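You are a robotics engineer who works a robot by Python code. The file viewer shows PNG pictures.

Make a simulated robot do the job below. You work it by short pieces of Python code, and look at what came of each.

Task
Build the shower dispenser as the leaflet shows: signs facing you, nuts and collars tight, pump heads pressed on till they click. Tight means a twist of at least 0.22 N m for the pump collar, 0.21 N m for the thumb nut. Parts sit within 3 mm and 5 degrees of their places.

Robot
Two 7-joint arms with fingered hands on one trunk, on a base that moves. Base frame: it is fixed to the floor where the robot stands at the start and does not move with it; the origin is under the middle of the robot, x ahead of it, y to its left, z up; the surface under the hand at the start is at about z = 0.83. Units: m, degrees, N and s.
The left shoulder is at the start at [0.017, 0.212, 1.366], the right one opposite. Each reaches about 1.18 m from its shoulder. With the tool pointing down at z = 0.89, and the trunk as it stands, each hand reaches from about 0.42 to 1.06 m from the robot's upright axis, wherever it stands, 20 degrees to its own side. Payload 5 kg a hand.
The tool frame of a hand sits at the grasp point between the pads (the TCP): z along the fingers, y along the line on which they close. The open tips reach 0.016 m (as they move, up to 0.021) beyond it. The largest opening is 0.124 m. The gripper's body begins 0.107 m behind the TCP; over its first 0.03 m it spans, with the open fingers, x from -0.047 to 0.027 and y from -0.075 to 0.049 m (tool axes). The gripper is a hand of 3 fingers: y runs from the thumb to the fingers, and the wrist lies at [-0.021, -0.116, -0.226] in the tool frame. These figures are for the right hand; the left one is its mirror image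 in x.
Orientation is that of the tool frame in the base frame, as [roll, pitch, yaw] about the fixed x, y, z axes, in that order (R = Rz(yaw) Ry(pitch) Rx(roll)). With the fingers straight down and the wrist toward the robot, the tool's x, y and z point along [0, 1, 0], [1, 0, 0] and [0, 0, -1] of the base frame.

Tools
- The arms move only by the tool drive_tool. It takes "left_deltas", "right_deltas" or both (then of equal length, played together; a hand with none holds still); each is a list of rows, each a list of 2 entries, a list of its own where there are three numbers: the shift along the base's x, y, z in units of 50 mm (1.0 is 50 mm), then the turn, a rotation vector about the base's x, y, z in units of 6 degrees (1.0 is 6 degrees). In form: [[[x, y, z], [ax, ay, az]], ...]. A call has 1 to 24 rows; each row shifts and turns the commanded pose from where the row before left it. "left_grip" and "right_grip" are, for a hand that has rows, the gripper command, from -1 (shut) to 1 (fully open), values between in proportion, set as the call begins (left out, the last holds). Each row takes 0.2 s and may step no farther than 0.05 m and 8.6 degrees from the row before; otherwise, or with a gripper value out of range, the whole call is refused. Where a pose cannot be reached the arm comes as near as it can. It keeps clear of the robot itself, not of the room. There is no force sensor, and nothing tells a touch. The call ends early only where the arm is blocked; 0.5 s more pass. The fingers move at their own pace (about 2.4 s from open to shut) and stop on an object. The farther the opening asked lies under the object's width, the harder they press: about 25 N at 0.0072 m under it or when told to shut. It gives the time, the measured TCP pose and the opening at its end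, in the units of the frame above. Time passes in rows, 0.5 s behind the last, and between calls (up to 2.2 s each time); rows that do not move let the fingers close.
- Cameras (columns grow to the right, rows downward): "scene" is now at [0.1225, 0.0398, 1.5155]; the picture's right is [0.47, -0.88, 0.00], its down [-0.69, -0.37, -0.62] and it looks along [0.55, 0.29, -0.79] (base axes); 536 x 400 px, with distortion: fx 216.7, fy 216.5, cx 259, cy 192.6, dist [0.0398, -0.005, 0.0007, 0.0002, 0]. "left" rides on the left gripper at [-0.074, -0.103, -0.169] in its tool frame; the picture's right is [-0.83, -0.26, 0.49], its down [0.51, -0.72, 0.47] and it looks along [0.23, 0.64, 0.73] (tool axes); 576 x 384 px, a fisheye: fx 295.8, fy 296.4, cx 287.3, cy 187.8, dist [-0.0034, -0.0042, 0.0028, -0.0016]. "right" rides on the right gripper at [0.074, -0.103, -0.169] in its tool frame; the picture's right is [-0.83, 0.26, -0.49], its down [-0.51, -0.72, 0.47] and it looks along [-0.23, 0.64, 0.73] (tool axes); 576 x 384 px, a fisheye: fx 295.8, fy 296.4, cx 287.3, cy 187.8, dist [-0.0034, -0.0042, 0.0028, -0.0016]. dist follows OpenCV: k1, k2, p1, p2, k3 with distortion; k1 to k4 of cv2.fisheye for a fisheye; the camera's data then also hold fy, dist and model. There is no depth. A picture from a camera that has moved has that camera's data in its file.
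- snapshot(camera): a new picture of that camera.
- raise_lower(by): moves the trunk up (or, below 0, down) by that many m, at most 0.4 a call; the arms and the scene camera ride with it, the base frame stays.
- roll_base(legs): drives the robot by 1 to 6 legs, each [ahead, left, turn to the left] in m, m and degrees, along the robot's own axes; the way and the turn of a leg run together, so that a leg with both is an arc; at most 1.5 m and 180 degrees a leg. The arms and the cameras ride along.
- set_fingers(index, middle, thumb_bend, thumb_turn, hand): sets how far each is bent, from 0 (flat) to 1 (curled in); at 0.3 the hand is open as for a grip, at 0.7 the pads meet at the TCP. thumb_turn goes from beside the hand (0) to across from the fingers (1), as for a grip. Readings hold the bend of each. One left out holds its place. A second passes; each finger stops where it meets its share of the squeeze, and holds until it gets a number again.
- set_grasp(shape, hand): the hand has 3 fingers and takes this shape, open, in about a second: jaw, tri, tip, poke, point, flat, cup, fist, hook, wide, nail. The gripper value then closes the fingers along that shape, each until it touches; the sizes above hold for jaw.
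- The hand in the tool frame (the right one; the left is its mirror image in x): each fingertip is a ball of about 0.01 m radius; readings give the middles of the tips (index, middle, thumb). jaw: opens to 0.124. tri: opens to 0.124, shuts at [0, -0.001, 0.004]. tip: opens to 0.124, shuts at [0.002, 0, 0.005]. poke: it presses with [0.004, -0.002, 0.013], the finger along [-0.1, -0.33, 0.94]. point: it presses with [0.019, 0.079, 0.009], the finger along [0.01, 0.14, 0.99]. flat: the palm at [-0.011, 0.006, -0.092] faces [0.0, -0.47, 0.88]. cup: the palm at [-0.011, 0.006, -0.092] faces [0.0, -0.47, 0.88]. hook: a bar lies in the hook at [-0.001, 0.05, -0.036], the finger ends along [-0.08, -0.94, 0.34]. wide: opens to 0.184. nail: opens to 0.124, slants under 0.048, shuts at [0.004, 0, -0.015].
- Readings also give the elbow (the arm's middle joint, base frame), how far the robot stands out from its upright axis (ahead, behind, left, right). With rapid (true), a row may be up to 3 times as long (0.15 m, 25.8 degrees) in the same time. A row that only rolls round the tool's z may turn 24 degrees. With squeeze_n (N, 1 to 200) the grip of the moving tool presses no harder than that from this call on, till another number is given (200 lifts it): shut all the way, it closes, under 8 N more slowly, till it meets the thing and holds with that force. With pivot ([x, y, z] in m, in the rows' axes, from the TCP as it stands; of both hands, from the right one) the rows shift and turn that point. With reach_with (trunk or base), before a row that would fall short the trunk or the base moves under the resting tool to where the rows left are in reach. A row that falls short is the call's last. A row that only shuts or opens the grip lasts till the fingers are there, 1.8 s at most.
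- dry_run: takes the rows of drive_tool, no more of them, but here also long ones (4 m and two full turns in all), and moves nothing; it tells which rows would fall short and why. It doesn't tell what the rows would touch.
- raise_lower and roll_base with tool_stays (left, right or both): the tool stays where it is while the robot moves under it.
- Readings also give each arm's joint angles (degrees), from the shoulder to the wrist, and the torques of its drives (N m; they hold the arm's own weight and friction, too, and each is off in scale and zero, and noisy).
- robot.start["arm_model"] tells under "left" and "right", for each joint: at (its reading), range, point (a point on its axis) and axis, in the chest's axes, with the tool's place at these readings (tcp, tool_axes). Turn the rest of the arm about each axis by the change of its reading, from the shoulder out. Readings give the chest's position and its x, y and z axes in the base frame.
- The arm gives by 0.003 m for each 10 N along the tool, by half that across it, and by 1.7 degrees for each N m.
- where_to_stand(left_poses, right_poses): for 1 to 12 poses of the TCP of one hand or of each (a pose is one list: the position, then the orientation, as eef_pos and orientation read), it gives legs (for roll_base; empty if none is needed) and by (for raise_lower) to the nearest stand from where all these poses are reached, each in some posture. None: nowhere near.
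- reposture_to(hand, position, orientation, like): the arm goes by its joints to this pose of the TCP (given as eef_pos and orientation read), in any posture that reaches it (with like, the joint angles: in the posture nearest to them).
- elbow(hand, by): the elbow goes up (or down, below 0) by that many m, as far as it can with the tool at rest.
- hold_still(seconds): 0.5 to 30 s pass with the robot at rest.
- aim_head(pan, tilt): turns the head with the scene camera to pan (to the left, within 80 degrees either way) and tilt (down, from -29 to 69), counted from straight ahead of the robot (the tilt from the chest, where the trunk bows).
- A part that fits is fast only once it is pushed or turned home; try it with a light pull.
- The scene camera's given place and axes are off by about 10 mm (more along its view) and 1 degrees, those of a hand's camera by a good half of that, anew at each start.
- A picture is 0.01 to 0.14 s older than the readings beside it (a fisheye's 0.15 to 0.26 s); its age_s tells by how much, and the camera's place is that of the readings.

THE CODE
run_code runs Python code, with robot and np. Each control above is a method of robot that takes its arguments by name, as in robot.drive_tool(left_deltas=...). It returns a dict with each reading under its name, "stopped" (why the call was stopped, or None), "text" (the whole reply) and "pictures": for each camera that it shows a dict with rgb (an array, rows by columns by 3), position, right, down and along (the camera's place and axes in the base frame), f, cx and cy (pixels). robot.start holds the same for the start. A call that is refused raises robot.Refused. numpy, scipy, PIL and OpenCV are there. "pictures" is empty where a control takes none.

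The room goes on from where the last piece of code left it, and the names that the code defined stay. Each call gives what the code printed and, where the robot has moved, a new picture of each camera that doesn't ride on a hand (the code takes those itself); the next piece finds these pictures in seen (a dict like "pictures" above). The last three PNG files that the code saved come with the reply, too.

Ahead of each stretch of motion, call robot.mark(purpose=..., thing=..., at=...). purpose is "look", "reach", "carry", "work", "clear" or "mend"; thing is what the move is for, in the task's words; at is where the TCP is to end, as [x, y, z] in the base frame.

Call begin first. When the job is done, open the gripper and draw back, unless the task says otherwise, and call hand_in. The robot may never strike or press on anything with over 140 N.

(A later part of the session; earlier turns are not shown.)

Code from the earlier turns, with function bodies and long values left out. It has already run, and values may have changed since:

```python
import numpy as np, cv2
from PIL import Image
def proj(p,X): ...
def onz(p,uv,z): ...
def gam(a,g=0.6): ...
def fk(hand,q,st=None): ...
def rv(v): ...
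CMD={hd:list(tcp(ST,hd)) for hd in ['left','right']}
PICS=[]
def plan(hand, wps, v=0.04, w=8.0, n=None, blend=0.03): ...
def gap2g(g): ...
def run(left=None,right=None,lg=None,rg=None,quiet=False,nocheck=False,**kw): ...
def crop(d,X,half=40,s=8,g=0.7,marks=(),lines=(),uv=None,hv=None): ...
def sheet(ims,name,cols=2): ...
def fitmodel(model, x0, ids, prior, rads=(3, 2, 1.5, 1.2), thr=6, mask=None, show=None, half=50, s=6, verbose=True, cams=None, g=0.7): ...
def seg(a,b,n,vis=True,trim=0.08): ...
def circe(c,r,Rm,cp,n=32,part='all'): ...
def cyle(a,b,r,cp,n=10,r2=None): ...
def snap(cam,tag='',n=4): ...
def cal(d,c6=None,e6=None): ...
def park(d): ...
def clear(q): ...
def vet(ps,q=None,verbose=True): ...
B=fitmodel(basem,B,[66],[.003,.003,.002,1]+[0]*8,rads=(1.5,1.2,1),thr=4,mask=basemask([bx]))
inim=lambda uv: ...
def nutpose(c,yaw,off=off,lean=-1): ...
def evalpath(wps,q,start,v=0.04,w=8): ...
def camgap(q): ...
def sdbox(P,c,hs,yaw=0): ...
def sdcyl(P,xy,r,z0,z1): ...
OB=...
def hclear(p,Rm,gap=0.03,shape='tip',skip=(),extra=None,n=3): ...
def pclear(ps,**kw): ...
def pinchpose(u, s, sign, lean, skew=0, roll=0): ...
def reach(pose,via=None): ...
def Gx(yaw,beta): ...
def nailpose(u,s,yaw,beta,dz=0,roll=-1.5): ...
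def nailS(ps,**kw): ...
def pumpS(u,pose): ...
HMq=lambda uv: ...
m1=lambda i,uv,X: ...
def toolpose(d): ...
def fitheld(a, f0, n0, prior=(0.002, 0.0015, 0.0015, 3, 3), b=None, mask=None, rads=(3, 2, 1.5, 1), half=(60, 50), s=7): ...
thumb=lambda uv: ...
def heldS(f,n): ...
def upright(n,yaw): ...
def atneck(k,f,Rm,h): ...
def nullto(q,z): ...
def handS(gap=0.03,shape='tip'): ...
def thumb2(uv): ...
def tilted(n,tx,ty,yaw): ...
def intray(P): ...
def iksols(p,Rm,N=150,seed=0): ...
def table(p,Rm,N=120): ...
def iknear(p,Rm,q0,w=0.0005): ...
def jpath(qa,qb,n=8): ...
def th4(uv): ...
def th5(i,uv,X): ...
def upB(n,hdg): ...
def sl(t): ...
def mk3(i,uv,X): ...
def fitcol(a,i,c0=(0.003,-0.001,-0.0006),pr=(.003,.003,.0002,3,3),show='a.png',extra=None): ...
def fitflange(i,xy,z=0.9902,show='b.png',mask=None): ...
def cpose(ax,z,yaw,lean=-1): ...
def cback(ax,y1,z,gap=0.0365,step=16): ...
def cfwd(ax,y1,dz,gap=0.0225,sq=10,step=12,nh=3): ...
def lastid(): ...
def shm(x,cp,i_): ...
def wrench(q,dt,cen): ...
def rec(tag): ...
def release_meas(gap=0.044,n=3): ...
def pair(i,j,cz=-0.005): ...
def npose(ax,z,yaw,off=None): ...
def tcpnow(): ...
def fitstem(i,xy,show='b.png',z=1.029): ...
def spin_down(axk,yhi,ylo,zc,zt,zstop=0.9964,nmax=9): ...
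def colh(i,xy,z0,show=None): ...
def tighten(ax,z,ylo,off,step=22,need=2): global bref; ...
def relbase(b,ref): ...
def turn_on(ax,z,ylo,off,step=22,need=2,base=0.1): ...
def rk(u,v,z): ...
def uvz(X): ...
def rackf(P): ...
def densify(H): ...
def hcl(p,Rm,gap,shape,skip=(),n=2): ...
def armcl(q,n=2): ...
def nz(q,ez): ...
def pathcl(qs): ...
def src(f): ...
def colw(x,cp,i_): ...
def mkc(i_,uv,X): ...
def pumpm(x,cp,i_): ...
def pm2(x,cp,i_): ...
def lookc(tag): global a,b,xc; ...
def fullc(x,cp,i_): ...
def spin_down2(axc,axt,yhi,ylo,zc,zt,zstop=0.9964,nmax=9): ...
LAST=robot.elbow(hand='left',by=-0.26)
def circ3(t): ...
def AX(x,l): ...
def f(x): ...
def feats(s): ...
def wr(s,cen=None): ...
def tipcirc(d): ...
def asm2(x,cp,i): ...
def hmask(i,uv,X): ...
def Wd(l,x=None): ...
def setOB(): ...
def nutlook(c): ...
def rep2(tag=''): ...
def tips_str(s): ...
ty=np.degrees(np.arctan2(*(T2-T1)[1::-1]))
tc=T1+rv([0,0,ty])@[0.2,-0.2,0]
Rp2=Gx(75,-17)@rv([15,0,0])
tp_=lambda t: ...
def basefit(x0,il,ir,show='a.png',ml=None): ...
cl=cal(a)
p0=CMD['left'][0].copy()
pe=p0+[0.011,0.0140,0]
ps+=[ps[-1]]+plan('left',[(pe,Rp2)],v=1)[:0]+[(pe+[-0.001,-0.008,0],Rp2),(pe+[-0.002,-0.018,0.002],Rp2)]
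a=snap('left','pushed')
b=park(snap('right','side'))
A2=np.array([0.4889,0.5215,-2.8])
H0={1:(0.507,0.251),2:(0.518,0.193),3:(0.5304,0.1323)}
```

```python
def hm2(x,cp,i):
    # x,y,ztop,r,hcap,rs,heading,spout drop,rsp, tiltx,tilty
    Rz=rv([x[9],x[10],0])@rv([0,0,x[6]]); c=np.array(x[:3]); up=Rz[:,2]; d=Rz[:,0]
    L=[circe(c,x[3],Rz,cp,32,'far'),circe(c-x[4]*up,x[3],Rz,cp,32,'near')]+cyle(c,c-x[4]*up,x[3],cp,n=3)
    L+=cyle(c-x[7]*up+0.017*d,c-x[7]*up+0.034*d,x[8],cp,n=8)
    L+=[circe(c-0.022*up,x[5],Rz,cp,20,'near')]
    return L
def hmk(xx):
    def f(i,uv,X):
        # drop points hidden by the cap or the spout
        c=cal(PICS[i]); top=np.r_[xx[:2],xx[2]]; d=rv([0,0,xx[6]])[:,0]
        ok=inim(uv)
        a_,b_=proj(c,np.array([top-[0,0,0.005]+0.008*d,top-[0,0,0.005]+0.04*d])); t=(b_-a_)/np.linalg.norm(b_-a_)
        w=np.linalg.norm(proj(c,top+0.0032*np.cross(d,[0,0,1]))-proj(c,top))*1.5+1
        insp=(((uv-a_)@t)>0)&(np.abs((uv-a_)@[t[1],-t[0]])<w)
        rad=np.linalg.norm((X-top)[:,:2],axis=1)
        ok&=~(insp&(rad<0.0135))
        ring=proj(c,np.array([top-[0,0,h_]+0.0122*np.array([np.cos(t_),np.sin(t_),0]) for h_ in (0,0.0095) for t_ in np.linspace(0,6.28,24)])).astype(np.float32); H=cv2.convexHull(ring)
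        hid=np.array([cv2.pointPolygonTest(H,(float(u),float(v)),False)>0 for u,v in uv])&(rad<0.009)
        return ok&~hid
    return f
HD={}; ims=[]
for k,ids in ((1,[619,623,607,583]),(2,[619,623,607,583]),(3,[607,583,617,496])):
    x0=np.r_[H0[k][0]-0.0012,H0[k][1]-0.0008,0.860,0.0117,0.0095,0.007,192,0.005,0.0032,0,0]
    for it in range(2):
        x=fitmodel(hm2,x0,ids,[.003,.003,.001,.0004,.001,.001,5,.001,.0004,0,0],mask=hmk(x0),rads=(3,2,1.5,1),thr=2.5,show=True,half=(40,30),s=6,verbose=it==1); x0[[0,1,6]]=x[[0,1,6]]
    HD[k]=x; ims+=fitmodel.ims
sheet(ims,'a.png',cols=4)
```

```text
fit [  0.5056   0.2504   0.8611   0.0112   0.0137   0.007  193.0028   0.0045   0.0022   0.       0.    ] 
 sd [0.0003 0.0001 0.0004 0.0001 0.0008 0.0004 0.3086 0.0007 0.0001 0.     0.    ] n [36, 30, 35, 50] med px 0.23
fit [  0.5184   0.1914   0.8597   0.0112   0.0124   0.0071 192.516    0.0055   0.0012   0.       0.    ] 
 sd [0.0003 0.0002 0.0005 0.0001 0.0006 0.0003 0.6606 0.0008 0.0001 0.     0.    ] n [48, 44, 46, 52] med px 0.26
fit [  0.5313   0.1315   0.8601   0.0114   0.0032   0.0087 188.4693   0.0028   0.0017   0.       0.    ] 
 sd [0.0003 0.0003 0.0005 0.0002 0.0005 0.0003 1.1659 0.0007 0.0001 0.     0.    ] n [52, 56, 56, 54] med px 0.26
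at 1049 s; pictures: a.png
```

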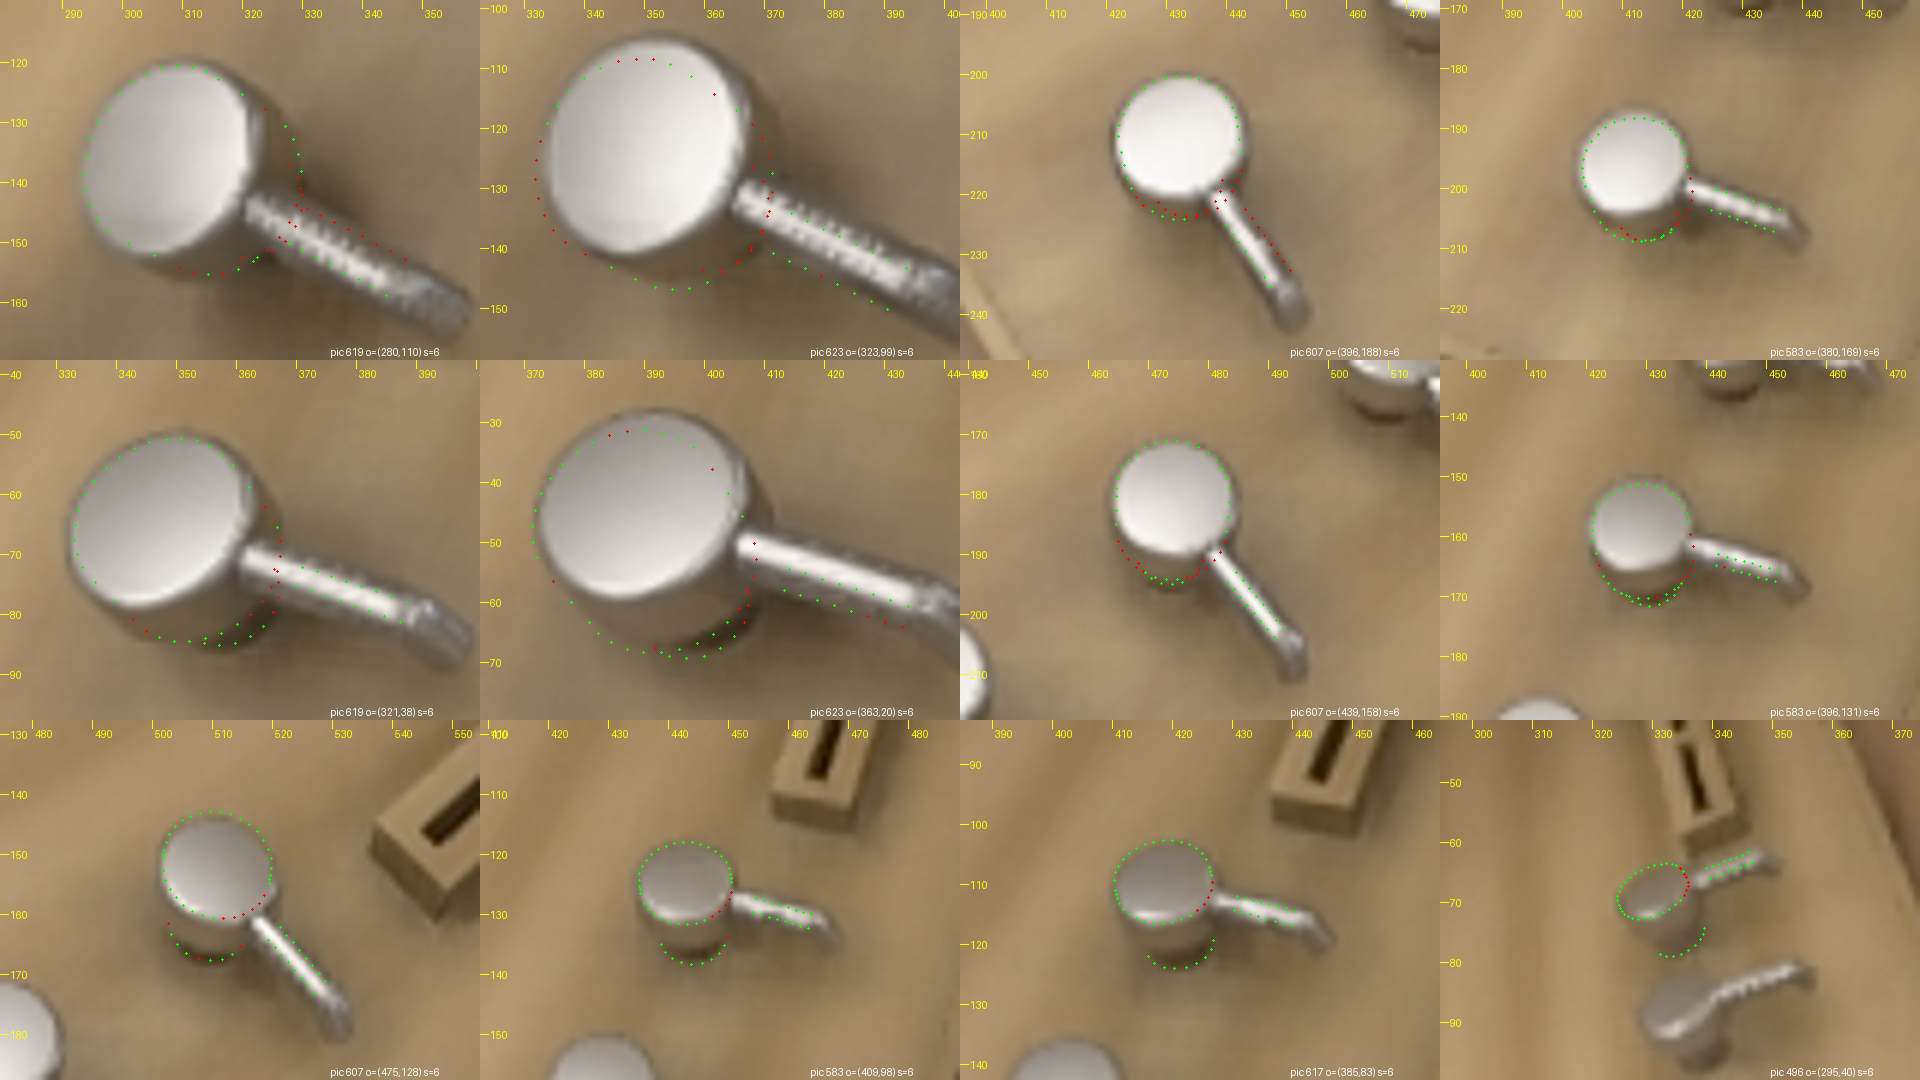

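```python
HP={1:np.array([0.5056,0.2504]),2:np.array([0.5184,0.1914]),3:np.array([0.5313,0.1315])}
def headOB(c,ztop,hd):
    d=rv([0,0,hd])[:,0]
    return lambda P:np.minimum(np.minimum(sdcyl(P,c,0.0117,ztop-0.010,ztop),sdcyl(P,c,0.007,ztop-0.022,ztop)),sdbox(P,np.r_[c+0.026*d[:2],ztop-0.006],[0.017,0.003,0.005],hd))
for k in (1,2,3): OB['head%d'%k]=headOB(HP[k],0.860,192.5)
offh=np.array([0.003,-0.0003,0])
def hpose(c,z,yaw,off=None): return nutpose(np.r_[c[:2],z],yaw,offh if off is None else off,-1)
ST={k:Wd((0,k*0.072,0))[:2] for k in (-1,0,1)}
p0,R0=CMD['left']; p0=p0.copy()
for rel in (15,25):
    y1=12.5+rel; y2=A2[2]+rel
    print('rel',rel,hclear(*hpose(HP[1],0.859,y1),gap=0.036,shape='jaw'),hclear(*hpose(HP[2],0.859,y1),gap=0.036,shape='jaw',skip=('head2',)))
    wps=[(p0+[0.002,-0.02,0.025],R0),hpose(HP[1]+[0,0.01],0.895,y1+8),hpose(HP[1],0.885,y1),hpose(HP[1],0.859,y1)]
    d,Q=evalpath(wps,LAST['left_joint angles'],CMD['left']); print('  pick',d,Q[-1].round(),pathcl(Q))
    print('  ',pclear(plan('left',wps,v=0.015,w=6,blend=0.01),gap=0.036,shape='jaw'))
    wp2=[hpose(HP[1],0.90,y1),hpose([0.50,0.29],1.02,y1-4),hpose([0.495,0.36],1.075,y1-8),hpose(ST[1],1.07,y2),hpose(ST[1],1.035,y2)]
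    d,Q2=evalpath(wp2,Q[-1],wps[-1]); print('  place',d,Q2[-1].round(),pathcl(Q2))
```

```text
rel 15 [(0.0025, 'tray', 0), (0.0066, 'head1', 5), (0.0074, 'head2', 1)] [(0.0025, 'tray', 0), (0.0078, 'head3', 1), (0.0117, 'head1', 6)]
Traceback (most recent call last):
  File "code453", line 15, in <module>
    d,Q=evalpath(wps,LAST['left_joint angles'],CMD['left']); print('  pick',d,Q[-1].round(),pathcl(Q))
                                                                                            ~~~~~~^^^
  File "code377", line 4, in pathcl
    for c in armcl(q,3):
             ~~~~~^^^^^
  File "code375", line 2, in armcl
    P_=fk('left',q)[2]; el,wr=P_[3],P_[5]; L=np.linalg.norm(el-wr); u=(el-wr)/L
       ~~^^^^^^^^^^
  File "code6", line 14, in fk
    C=np.array(st['chest axes']).T; c=np.array(st['chest position'])
               ~~^^^^^^^^^^^^^^
KeyError: 'chest axes'
at 1049 s; pictures: none, as the robot has not moved
```

```python
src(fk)
import re
used=set()
for k,v in list(globals().items()):
    if callable(v) and hasattr(v,'__code__') and getattr(v,'__module__',None)==run.__module__:
        def names(co):
            s=set(co.co_names)
            for c_ in co.co_consts:
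                if hasattr(c_,'co_names'): s|=names(c_)
            return s
        for n in names(v.__code__):
            if n in ('ST','T1','T2','H0','HD','HP','AS','A2','I3','GW','ALL','free','tc','ty','mt','pp','Rp','S0','gp','res','cl','hist','e0','e1','t1','t2','nrm','pe','rows','loc','obs','so','f','th','w','c3','bm','y','x','c','a','b','pm','d','Q','nt','im','g','k','i','s'): used.add((n,k))
print(sorted(u for u in used if len(u[0])>1))
```

```text
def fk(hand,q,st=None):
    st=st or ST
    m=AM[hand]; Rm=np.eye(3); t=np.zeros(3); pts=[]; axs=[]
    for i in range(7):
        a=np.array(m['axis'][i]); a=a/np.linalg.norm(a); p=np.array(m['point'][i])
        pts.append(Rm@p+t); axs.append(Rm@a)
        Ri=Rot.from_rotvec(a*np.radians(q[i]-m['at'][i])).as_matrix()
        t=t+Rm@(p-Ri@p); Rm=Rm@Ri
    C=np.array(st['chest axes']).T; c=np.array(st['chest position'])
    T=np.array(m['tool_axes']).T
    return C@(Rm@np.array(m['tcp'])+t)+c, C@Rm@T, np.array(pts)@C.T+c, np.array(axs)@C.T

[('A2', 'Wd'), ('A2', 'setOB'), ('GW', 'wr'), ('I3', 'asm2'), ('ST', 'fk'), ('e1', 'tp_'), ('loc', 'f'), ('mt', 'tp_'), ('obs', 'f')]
at 1049 s; pictures: none, as the robot has not moved
```

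```python
STEM=ST; ST=dict(LAST)
print(robot.start['chest position'],ST['chest position'])
for rel in (15,25):
    y1=12.5+rel; y2=A2[2]+rel
    print('rel',rel,hclear(*hpose(HP[1],0.859,y1),gap=0.036,shape='jaw'),hclear(*hpose(HP[2],0.859,y1),gap=0.036,shape='jaw',skip=('head2',)))
    wps=[(p0+[0.002,-0.02,0.025],R0),hpose(HP[1]+[0,0.01],0.895,y1+8),hpose(HP[1],0.885,y1),hpose(HP[1],0.859,y1)]
    d,Q=evalpath(wps,LAST['left_joint angles'],CMD['left']); print('  pick',d,Q[-1].round(),pathcl(Q))
    print('  ',pclear(plan('left',wps,v=0.015,w=6,blend=0.01),gap=0.036,shape='jaw'))
    wp2=[hpose(HP[1],0.90,y1),hpose([0.50,0.29],1.02,y1-4),hpose([0.495,0.36],1.075,y1-8),hpose(STEM[1],1.07,y2),hpose(STEM[1],1.035,y2)]
    d,Q2=evalpath(wp2,Q[-1],wps[-1]); print('  place',d,Q2[-1].round(),pathcl(Q2))
```

```text
[-0.0033, -0.0004, 1.3701] [-0.003, 0.0007, 1.3687]
rel 15 [(0.0025, 'tray', 0), (0.0066, 'head1', 5), (0.0074, 'head2', 1)] [(0.0025, 'tray', 0), (0.0078, 'head3', 1), (0.0117, 'head1', 6)]
  pick {'marg': np.float64(18.0), 'q6': np.float64(69.0), 'elb': (np.float64(1.0), np.float64(1.04)), 'err': np.float64(0.0), 'cl': array([0.01, 0.24, 0.2 , 0.13]), 'trav': np.float64(154.0), 'n': 10} [ 13.  46. -15. 115.  68. -69. -36.] [(0.04, 'nutR', 0, 9), (0.041, 'pumpR', 0, 9), (0.054, 'colR', 0, 9)]
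   [(0.0025, 'tray', 0, 14), (0.0066, 'head1', 5, 13), (0.0074, 'head2', 1, 14), (0.0099, 'table', 0, 0)]
  place {'marg': np.float64(18.0), 'q6': np.float64(70.0), 'elb': (np.float64(1.03), np.float64(1.18)), 'err': np.float64(0.0), 'cl': array([0.02, 0.06, 0.1 , 0.14]), 'trav': np.float64(211.0), 'n': 15} [ 12.  65.  13.  91. 102. -96. -76.] [(0.051, 'pumpR', 0, 0), (0.056, 'nutR', 0, 0), (0.065, 'colR', 3, 0)]
rel 25 [(0.0025, 'tray', 0), (0.0066, 'head1', 5), (0.009, 'head2', 1)] [(0.0025, 'tray', 0), (0.0095, 'head3', 1), (0.014, 'table', 0)]
  pick {'marg': np.float64(18.0), 'q6': np.float64(66.0), 'elb': (np.float64(1.0), np.float64(1.03)), 'err': np.float64(0.0), 'cl': array([0.02, 0.25, 0.2 , 0.13]), 'trav': np.float64(134.0), 'n': 9} [ 10.  45. -13. 118.  60. -66. -25.] [(0.046, 'nutR', 0, 8), (0.053, 'pumpR', 0, 8), (0.06, 'plate', 0, 8)]
   [(0.0025, 'tray', 0, 13), (0.0066, 'head1', 5, 12), (0.009, 'head2', 1, 13), (0.0096, 'table', 0, 0)]
  place {'marg': np.float64(19.0), 'q6': np.float64(68.0), 'elb': (np.float64(1.03), np.float64(1.17)), 'err': np.float64(0.0), 'cl': array([0.04, 0.08, 0.11, 0.14]), 'trav': np.float64(219.0), 'n': 15} [  7.  63.  19.  94.  99. -92. -67.] [(0.061, 'nutR', 0, 0), (0.062, 'pumpR', 0, 0), (0.076, 'colR', 0, 0)]
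at 1049 s; pictures: none, as the robot has not moved
```

```python
OB['tray']=lambda P:sdbox(P,tc-[0,0,0.0035],[0.2,0.2,0.006],ty)
REL=22; y1=12.5+REL
e0=np.array([0.0008,0.0035,-0.002])
def hc(c,z,yaw,off=None):
    p,Rm=hpose(c,z,yaw,off); return (p-e0,Rm)
robot.mark(purpose='reach',thing='pump head',at=hpose(HP[1],0.859,y1)[0].round(4).tolist())
wps=[(p0+[0.002,-0.02,0.022],R0),hc(HP[1]+[0,0.012],0.892,y1+6),hc(HP[1],0.882,y1)]
ps=plan('left',wps,v=0.018,w=6.5,blend=0.012); assert vet(ps)
print(pclear([(p+e0,Rm) for p,Rm in ps],gap=0.036,shape='jaw'))
run(left=ps+[ps[-1]]*2,lg=gap2g(0.036))
a=snap('left','over head1')
sheet([crop(a,np.r_[HP[1],0.86],55,9,marks=[np.r_[HP[1],0.86]])],'a.png')
```

```text
rows 11 clear asm/shelf/wall/table [0.039 0.249 0.202 0.148] err 0.0 margin [ 76.  65. 131.  18. 101.  23. 145.] end [ 12.  46. -13. 120.  63. -69. -27.] [0.06 0.55 1.03]
[(0.0084, 'table', 0, 0), (0.0116, 'base', 16, 0), (0.012, 'head1', 0, 6), (0.0169, 'head2', 0, 10)]
left t 1052.1 pos [0.5029 0.2483 0.8811] err mm [ 0.4  3.3 -2.9] ori [178.9, -0.1, 34.3] err [-0.03 -0.14 -0.2 ] gap 0.0347 elbow [0.0634, 0.5542, 1.035]
pic 625 left over head1
at 1052 s; pictures: scene, a.png
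```

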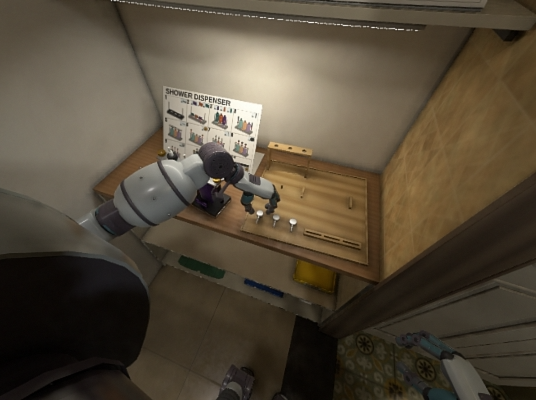

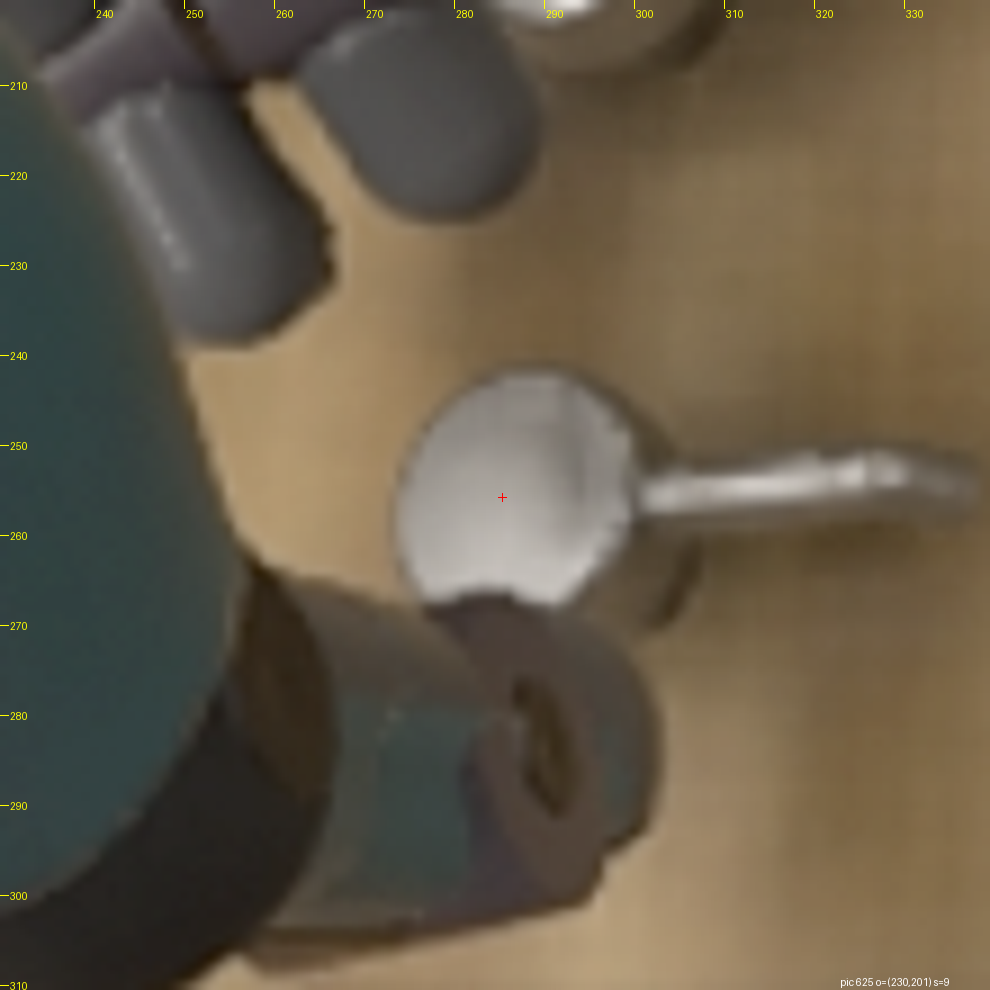

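```python
def capm(x,cp,i):
    # x,y,ztop,heading,tiltx,tilty,r
    Rz=rv([x[4],x[5],0])@rv([0,0,x[3]]); c=np.array(x[:3]); up=Rz[:,2]; d=Rz[:,0]
    return [circe(c,x[6],Rz,cp,40)]+cyle(c-0.0048*up+0.016*d,c-0.0048*up+0.033*d,0.003,cp,n=10)
def spoutdir(d,c,hd0,zs):
    # centre line of the spout by its grey (unsaturated) colour
    cam=cal(d); im=d['rgb'].astype(np.float32); sat=(im[...,0]-im[...,2])/(im[...,0]+8); out=[]
    for s_ in np.linspace(0.016,0.036,11):
        t=np.linspace(-0.008,0.008,65); Rz=rv([0,0,hd0]); P=np.array([np.r_[c[:2],zs]+Rz@[s_,t_,0] for t_ in t]); uv=proj(cam,P).astype(np.float32)
        v=cv2.remap(sat,uv[None,:,0],uv[None,:,1],cv2.INTER_LINEAR)[0]; bg=np.median(np.r_[v[:8],v[-8:]]); w_=np.clip((bg-v)/(bg-v.min()+1e-6),0,0.6); w_[w_<0.25]=0
        out.append((s_,(w_@t)/w_.sum()))
    o=np.array(out); return hd0+np.degrees(np.arctan(np.polyfit(o[:,0],o[:,1],1)[0])),hd0+np.degrees(np.arctan2(o[:,1],o[:,0])).mean()
def caplook(d,c,ztop,hd,pr=(.002,.002,.0001,4,0,0,.0002),vmax=264,show='a.png'):
    x=fitmodel(capm,np.r_[c[:2],ztop,hd,0,0,0.0114],[d['id']],pr,mask=lambda i,uv,X:(uv[:,1]<vmax)&(uv[:,0]>257),rads=(2.5,1.5,1),thr=2.5,show=show,half=(45,32),s=11,verbose=False)
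    tp,Rt=toolpose(d); nt=Rt.T@(x[:3]-tp); pc_,Rc_=d['cmd']['left']
    print('cap',x.round(4),'in tool',nt.round(4),'cmd frame',(pc_+Rc_@nt).round(4))
    return x,nt,pc_+Rc_@nt
x,nt,ccmd=caplook(a,HP[1],0.860,192.5)
print(spoutdir(a,x,192.5,0.8552))
pg=hpose(ccmd,ccmd[2]-0.001,y1); print(pg[0],CMD['left'][0])
ps=plan('left',[(np.r_[pg[0][:2],0.877],pg[1]),pg],v=0.009,blend=0.004)
run(left=ps+[ps[-1]]*2)
a=snap('left','at head1'); x,nt,ccmd=caplook(a,x,0.860,192.5,vmax=258,show='b.png'); print(spoutdir(a,x,192.5,0.8552))
```

```text
cap [  0.5046   0.2503   0.86   189.8564   0.       0.       0.0115] in tool [ 0.0024 -0.0003  0.0211] cmd frame [0.5045 0.2463 0.8629]
(np.float64(190.19622738509392), np.float64(192.81866377665887))
[0.5022 0.2443 0.8619] [0.5025 0.245  0.884 ]
left t 1053.4 pos [0.5033 0.2491 0.8604] err mm [ 1.1  4.8 -1.5] ori [178.9, 0.0, 34.4] err [-0.08 -0.06 -0.1 ] gap 0.0347 elbow [0.0569, 0.5536, 1.0285]
pic 626 left at head1
cap [  0.5054   0.2498   0.86   188.2397   0.       0.       0.0118] in tool [ 0.0025  0.0003 -0.0002] cmd frame [0.5044 0.2455 0.862 ]
(np.float64(189.59907926672068), np.float64(191.81604979818914))
at 1053 s; pictures: scene, a.png, b.png
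```

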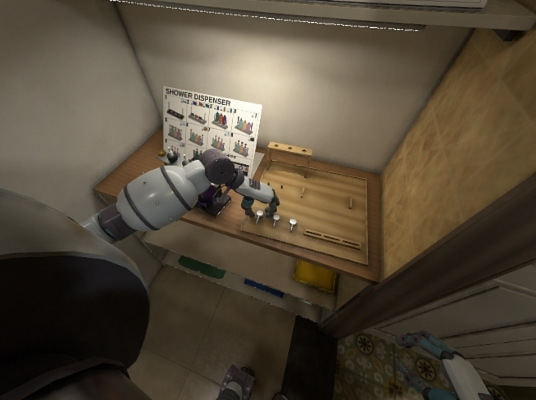

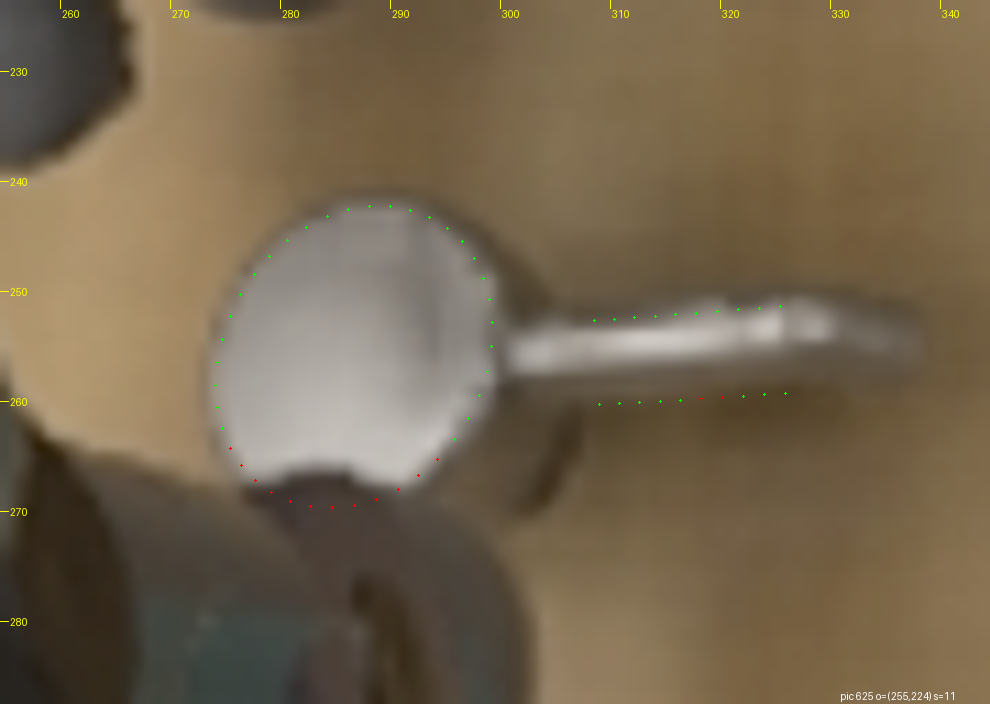

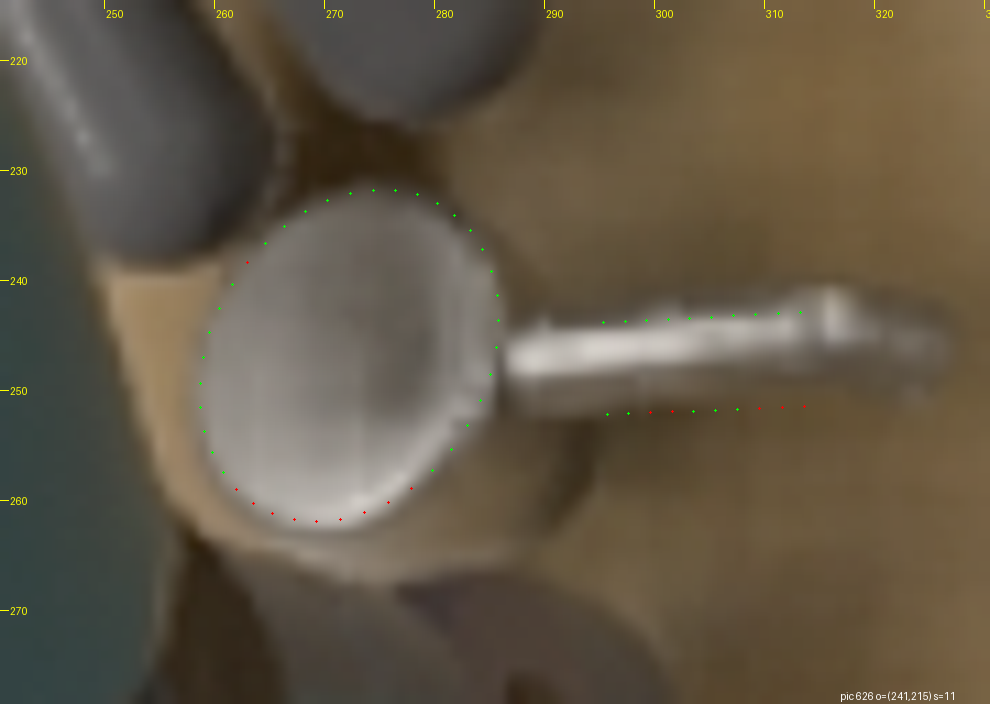

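```python
p0,R0=CMD['left']; p0=p0.copy()
run(left=[(p0+[-0.0002,0,-0.0008],R0)]*5,lg=gap2g(0.011),squeeze_n=12)
print(LAST['left_fingertips'],circ3(LAST['left_fingertips']))
a=snap('left','head1 gripped'); x,nt,ccmd=caplook(a,x,0.860,192,vmax=255,show='b.png'); print(spoutdir(a,x,192,0.8552))
b=park(snap('right','side',n=6)); sheet([crop(b,np.r_[HP[1],0.855],22,18),crop(PICS[624],np.r_[HP[1],0.855],22,18)],'a.png')
```

```text
left t 1055.2 pos [0.5033 0.2497 0.8583] err mm [ 1.3  5.4 -2.8] ori [179.0, -0.1, 34.4] err [ 0.06 -0.08 -0.1 ] gap 0.0183 elbow [0.0569, 0.5536, 1.0285]
[[-0.0091, 0.0187, 0.0043], [0.0161, 0.0185, 0.004], [-0.0005, -0.0191, 0.0034]] [ 3.4  1.7 21.1]
pic 627 left head1 gripped
cap [  0.5064   0.25     0.86   190.8951   0.       0.       0.012 ] in tool [ 0.0034  0.0014 -0.0014] cmd frame [0.5056 0.2451 0.8625]
(np.float64(189.06251609431493), np.float64(193.84064933449997))
pic 628 right side
at 1055 s; pictures: scene, b.png, a.png
```

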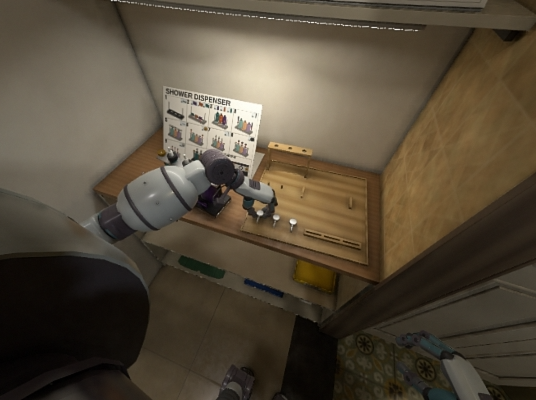

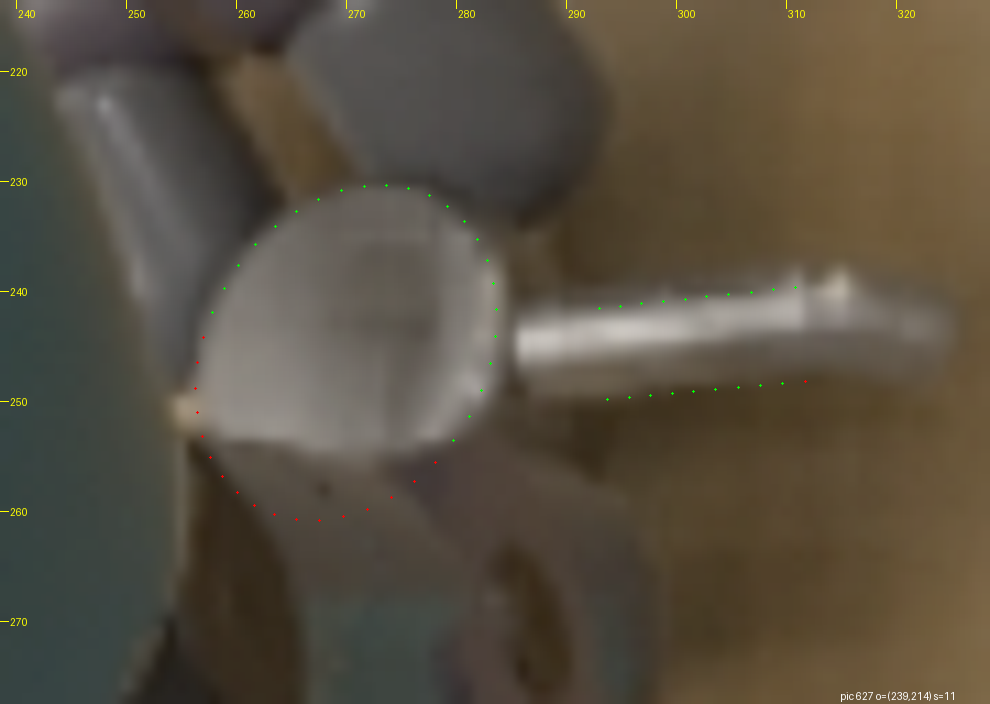

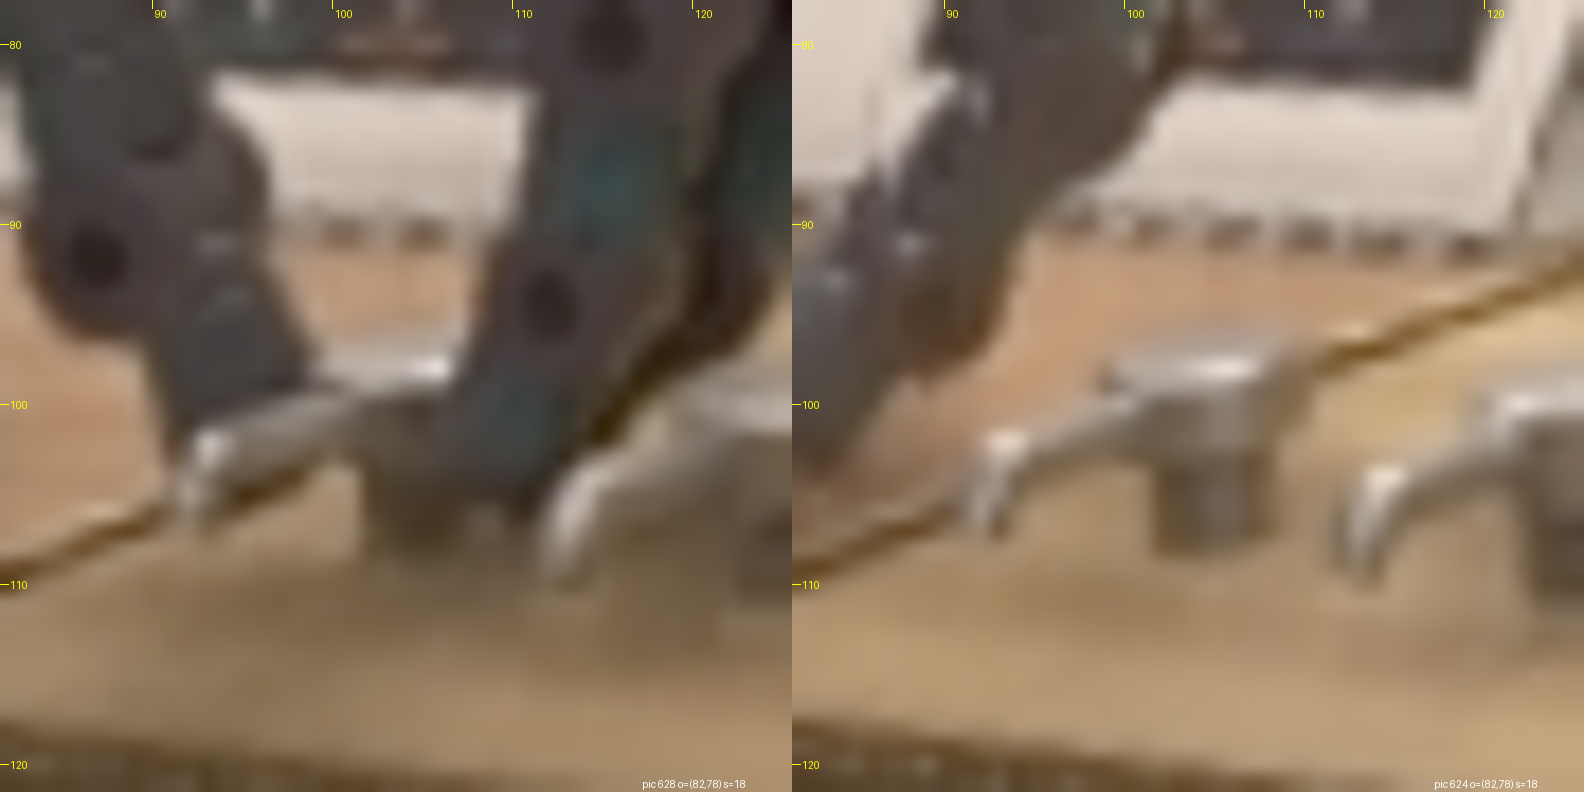

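```python
OB.pop('head1')
offh1=np.array([0.0034,0.0014,-0.0014]); sd_=rv([0,0,-(192-34.4)])[:,0]
HS=np.array([[0.0034,0.0014,0.004,0.0127],[0.0034,0.0014,0.015,0.009],np.r_[offh1+0.025*sd_+[0,0,0.005],0.004],np.r_[offh1+0.040*sd_+[0,0,0.009],0.005]])
e0=np.array([0.0008,0.004,-0.0025]); y2=A2[2]+22.4
robot.mark(purpose='carry',thing='pump head',at=hpose(STEM[1],1.04,y2,offh1)[0].round(4).tolist())
p0,R0=CMD['left']; p0=p0.copy()
wps=[(p0+[0,0,0.03],R0),hc([0.503,0.275],1.0,31,offh1),hc([0.497,0.37],1.076,27,offh1),hc(STEM[1]-[0,0.03],1.074,y2,offh1),hc(STEM[1],1.066,y2,offh1)]
ps=plan('left',wps,v=0.028,w=6,blend=0.025); assert vet(ps)
print(len(ps),pclear([(p+e0,Rm) for p,Rm in ps[1:]],gap=0.018,shape='jaw',extra=HS))
d,Q=evalpath(wps,LAST['left_joint angles'],CMD['left']); print(d,pathcl(Q))
run(left=ps+[ps[-1]]*2)
a=snap('left','head1 hover'); b=park(snap('right','side',n=8)); print(LAST['left_fingertips'])
sheet([crop(a,np.r_[STEM[1],1.045],50,9,marks=[np.r_[STEM[1],1.029],np.r_[STEM[1],1.0127],np.r_[STEM[1],0.994]]),crop(b,np.r_[STEM[1],1.04],22,20,marks=[np.r_[STEM[1],1.029]])],'a.png')
Image.fromarray(gam(a['rgb'],0.7)).resize((1152,768),Image.BICUBIC).save('b.png')
```

```text
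rows 20 clear asm/shelf/wall/table [0.031 0.072 0.103 0.139] err 0.0 margin [ 74.  69. 128.  20.  62.  21. 105.] end [  8.  65.  19.  95. 102. -94. -67.] [0.04 0.65 1.17]
20 [(0.0116, 'pumpL', 22, 18), (0.0209, 'pumpM', 22, 14), (0.0221, 'pumpR', 22, 12), (0.0245, 'tray', 22, 0)]
{'marg': np.float64(20.0), 'q6': np.float64(68.0), 'elb': (np.float64(1.03), np.float64(1.18)), 'err': np.float64(0.0), 'cl': array([0.04, 0.07, 0.1 , 0.15]), 'trav': np.float64(211.0), 'n': 14} [(0.062, 'nutR', 0, 0), (0.063, 'pumpR', 0, 0), (0.077, 'colR', 0, 0)]
left t 1059.7 pos [0.4893 0.5954 1.0649] err mm [ 1.3  5.8 -2.2] ori [178.8, 0.0, 19.6] err [-0.19 -0.07  0.  ] gap 0.0179 elbow [0.0463, 0.6523, 1.1738]
pic 629 left head1 hover
pic 630 right side
[[-0.0089, 0.017, 0.0048], [0.0161, 0.0185, 0.004], [0.0007, -0.0182, 0.0029]]
at 1060 s; pictures: scene, a.png, b.png
```

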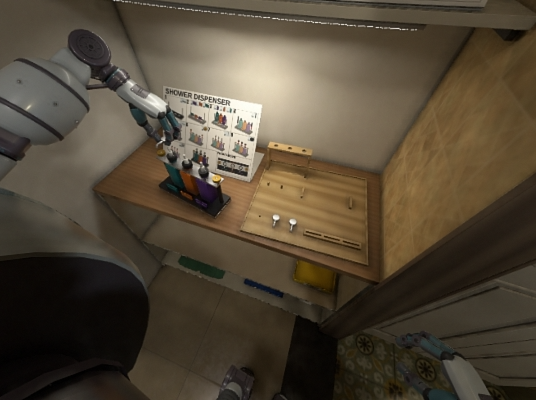

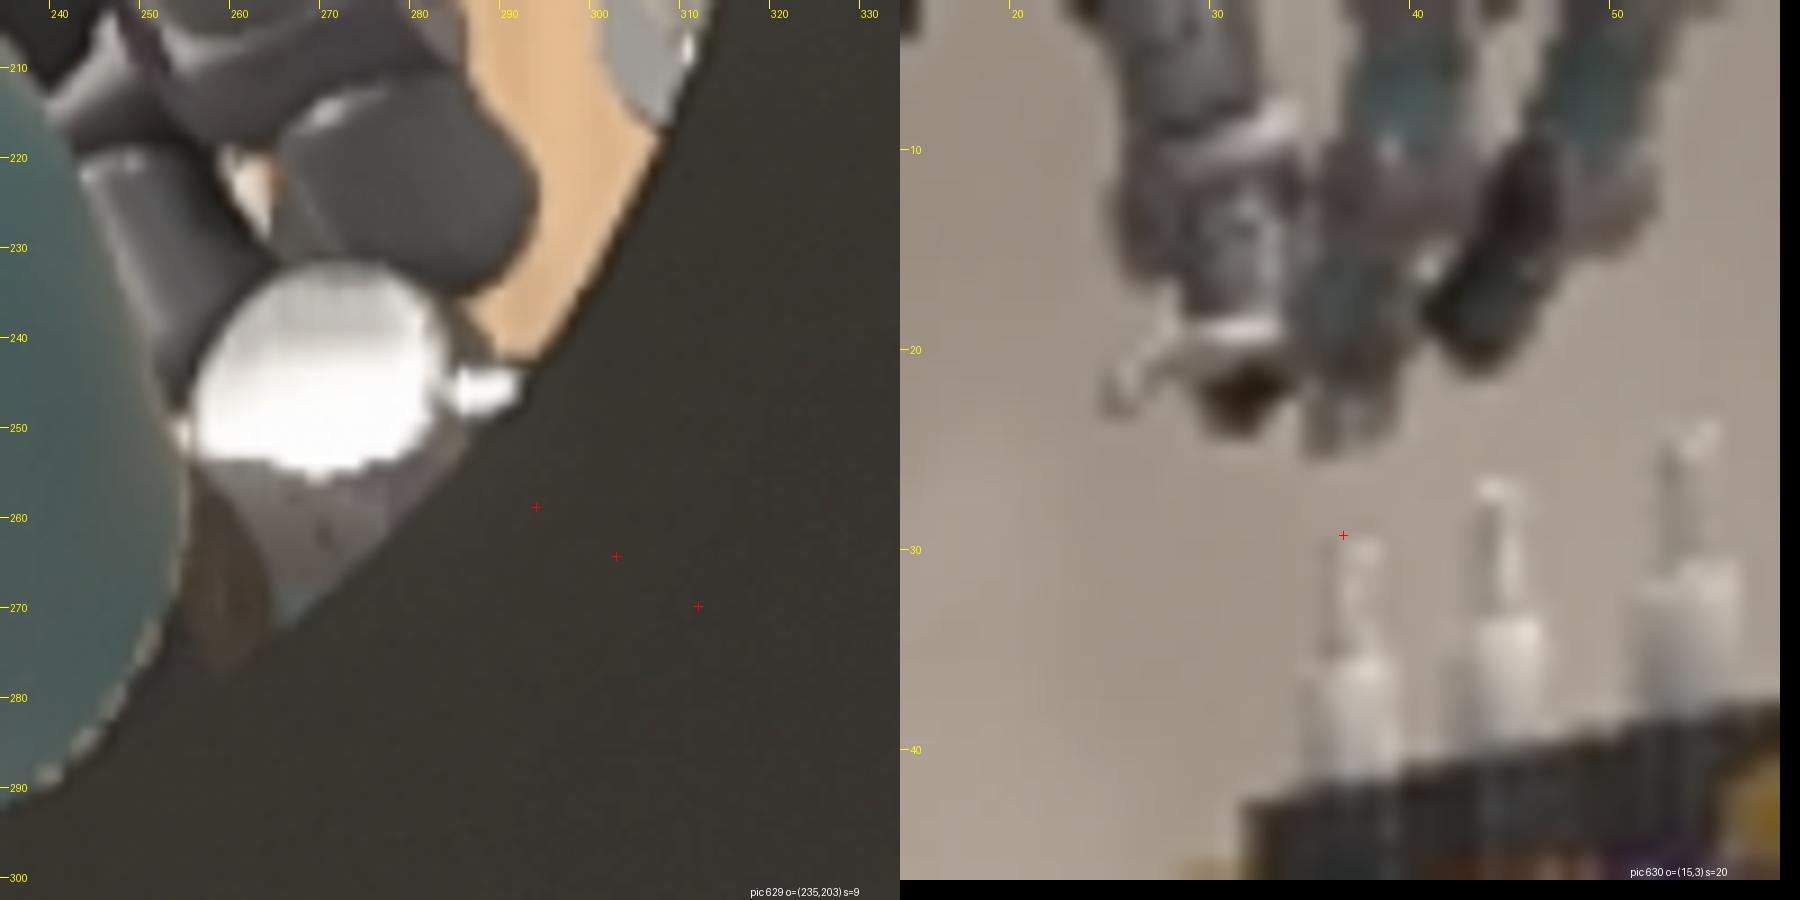

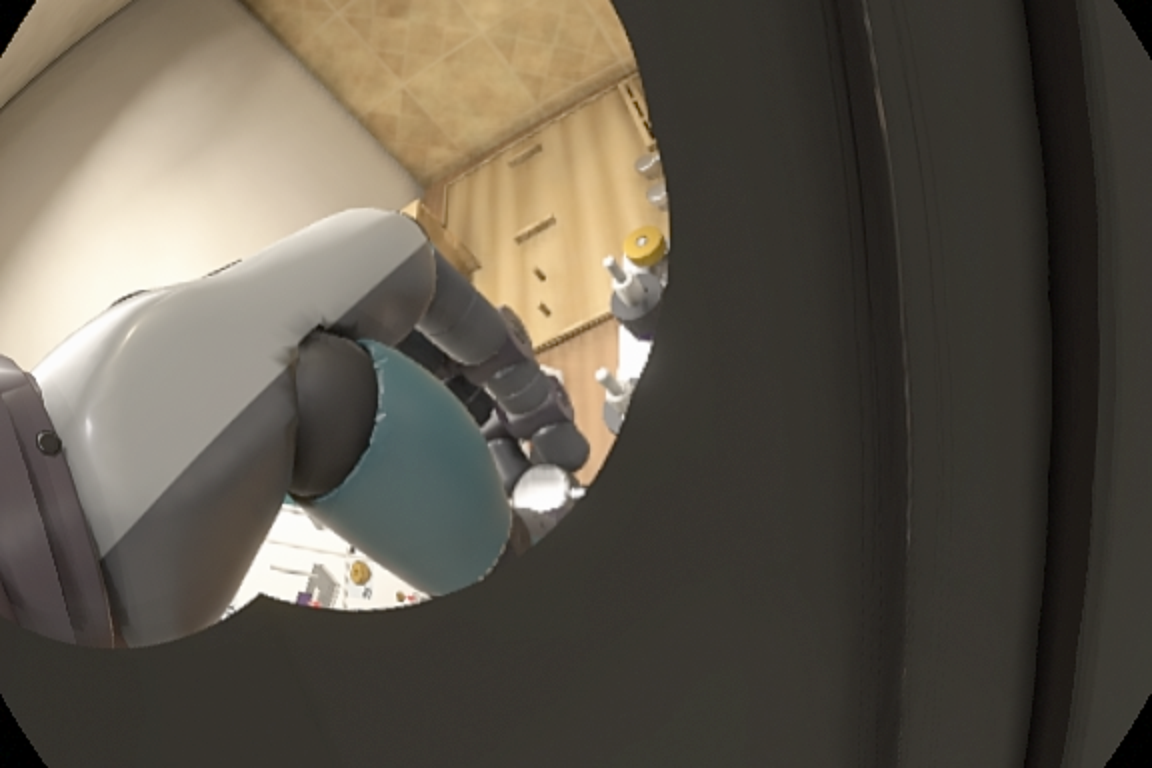

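```python
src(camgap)
q0=LAST['left_joint angles']; print(q0,camgap(np.array(q0)))
for i in (496,495,546,516,483):
    print(i,PICS[i]['st']['left_joint angles'],camgap(np.array(PICS[i]['st']['left_joint angles'])))
for z in (1.2,1.24,1.28,1.32,1.36):
    q=nullto(q0,z); d,Q=evalpath([hc(STEM[1],1.03,y2,offh1)],q,CMD['left'])
    print(z,q.round(),camgap(q),clear(q).round(3),armcl(q,3),'| down',Q[-1].round(),camgap(Q[-1]))
```

```text
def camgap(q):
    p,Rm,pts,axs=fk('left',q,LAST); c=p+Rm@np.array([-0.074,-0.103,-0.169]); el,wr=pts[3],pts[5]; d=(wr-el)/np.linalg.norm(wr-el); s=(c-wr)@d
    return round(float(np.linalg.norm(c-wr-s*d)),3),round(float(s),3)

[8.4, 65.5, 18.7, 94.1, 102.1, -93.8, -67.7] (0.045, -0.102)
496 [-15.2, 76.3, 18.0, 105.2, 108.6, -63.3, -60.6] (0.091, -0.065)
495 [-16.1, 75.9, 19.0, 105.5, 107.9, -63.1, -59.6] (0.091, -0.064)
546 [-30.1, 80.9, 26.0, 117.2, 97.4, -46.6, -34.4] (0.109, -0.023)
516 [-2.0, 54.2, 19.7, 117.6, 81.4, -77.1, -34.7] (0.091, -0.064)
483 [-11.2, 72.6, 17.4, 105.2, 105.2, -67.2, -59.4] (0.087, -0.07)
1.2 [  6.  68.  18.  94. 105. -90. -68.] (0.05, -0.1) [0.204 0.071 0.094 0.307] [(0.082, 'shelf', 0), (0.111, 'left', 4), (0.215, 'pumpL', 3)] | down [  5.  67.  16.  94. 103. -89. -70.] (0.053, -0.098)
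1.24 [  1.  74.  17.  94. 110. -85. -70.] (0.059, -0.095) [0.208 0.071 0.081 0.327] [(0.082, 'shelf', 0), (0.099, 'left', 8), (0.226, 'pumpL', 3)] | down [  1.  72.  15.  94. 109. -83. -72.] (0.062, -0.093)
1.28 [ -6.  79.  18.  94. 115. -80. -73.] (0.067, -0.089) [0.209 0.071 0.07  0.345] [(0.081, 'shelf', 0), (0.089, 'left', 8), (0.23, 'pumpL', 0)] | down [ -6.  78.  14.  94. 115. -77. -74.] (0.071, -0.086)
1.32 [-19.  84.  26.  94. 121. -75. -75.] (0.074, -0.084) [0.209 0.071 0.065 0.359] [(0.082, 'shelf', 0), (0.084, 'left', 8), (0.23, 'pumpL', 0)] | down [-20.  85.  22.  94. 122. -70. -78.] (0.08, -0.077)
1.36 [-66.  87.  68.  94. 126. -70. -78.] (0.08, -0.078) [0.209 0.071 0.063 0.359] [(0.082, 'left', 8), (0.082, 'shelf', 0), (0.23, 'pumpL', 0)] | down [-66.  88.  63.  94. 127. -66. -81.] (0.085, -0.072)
at 1060 s; pictures: none, as the robot has not moved
```

```python
print('wrist residual',wr(LAST,cen=(3,1))[0].round(2))
for yw in (25,30,35,40,45,50,55):
    d,Q=evalpath([hc(STEM[1],1.066,yw,offh1)],q0,CMD['left']); print(yw,Q[-1].round(),camgap(Q[-1]))
sheet([crop(a,None,45,11,uv=(312,160)),crop(PICS[617],None,45,11,uv=(130,345))],'a.png')
```

```text
wrist residual [-0.04  0.06  0.09]
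25 [  6.  64.  22.  96. 100. -91. -62.] (0.051, -0.099)
30 [  4.  64.  24.  98.  98. -90. -58.] (0.057, -0.096)
35 [  2.  63.  27. 100.  96. -88. -53.] (0.064, -0.092)
40 [  0.  62.  29. 102.  94. -86. -49.] (0.07, -0.087)
45 [ -1.  61.  30. 103.  91. -84. -44.] (0.076, -0.081)
50 [ -2.  60.  32. 105.  88. -83. -39.] (0.082, -0.075)
55 [ -4.  59.  33. 107.  85. -81. -34.] (0.088, -0.069)
at 1060 s; pictures: a.png
```

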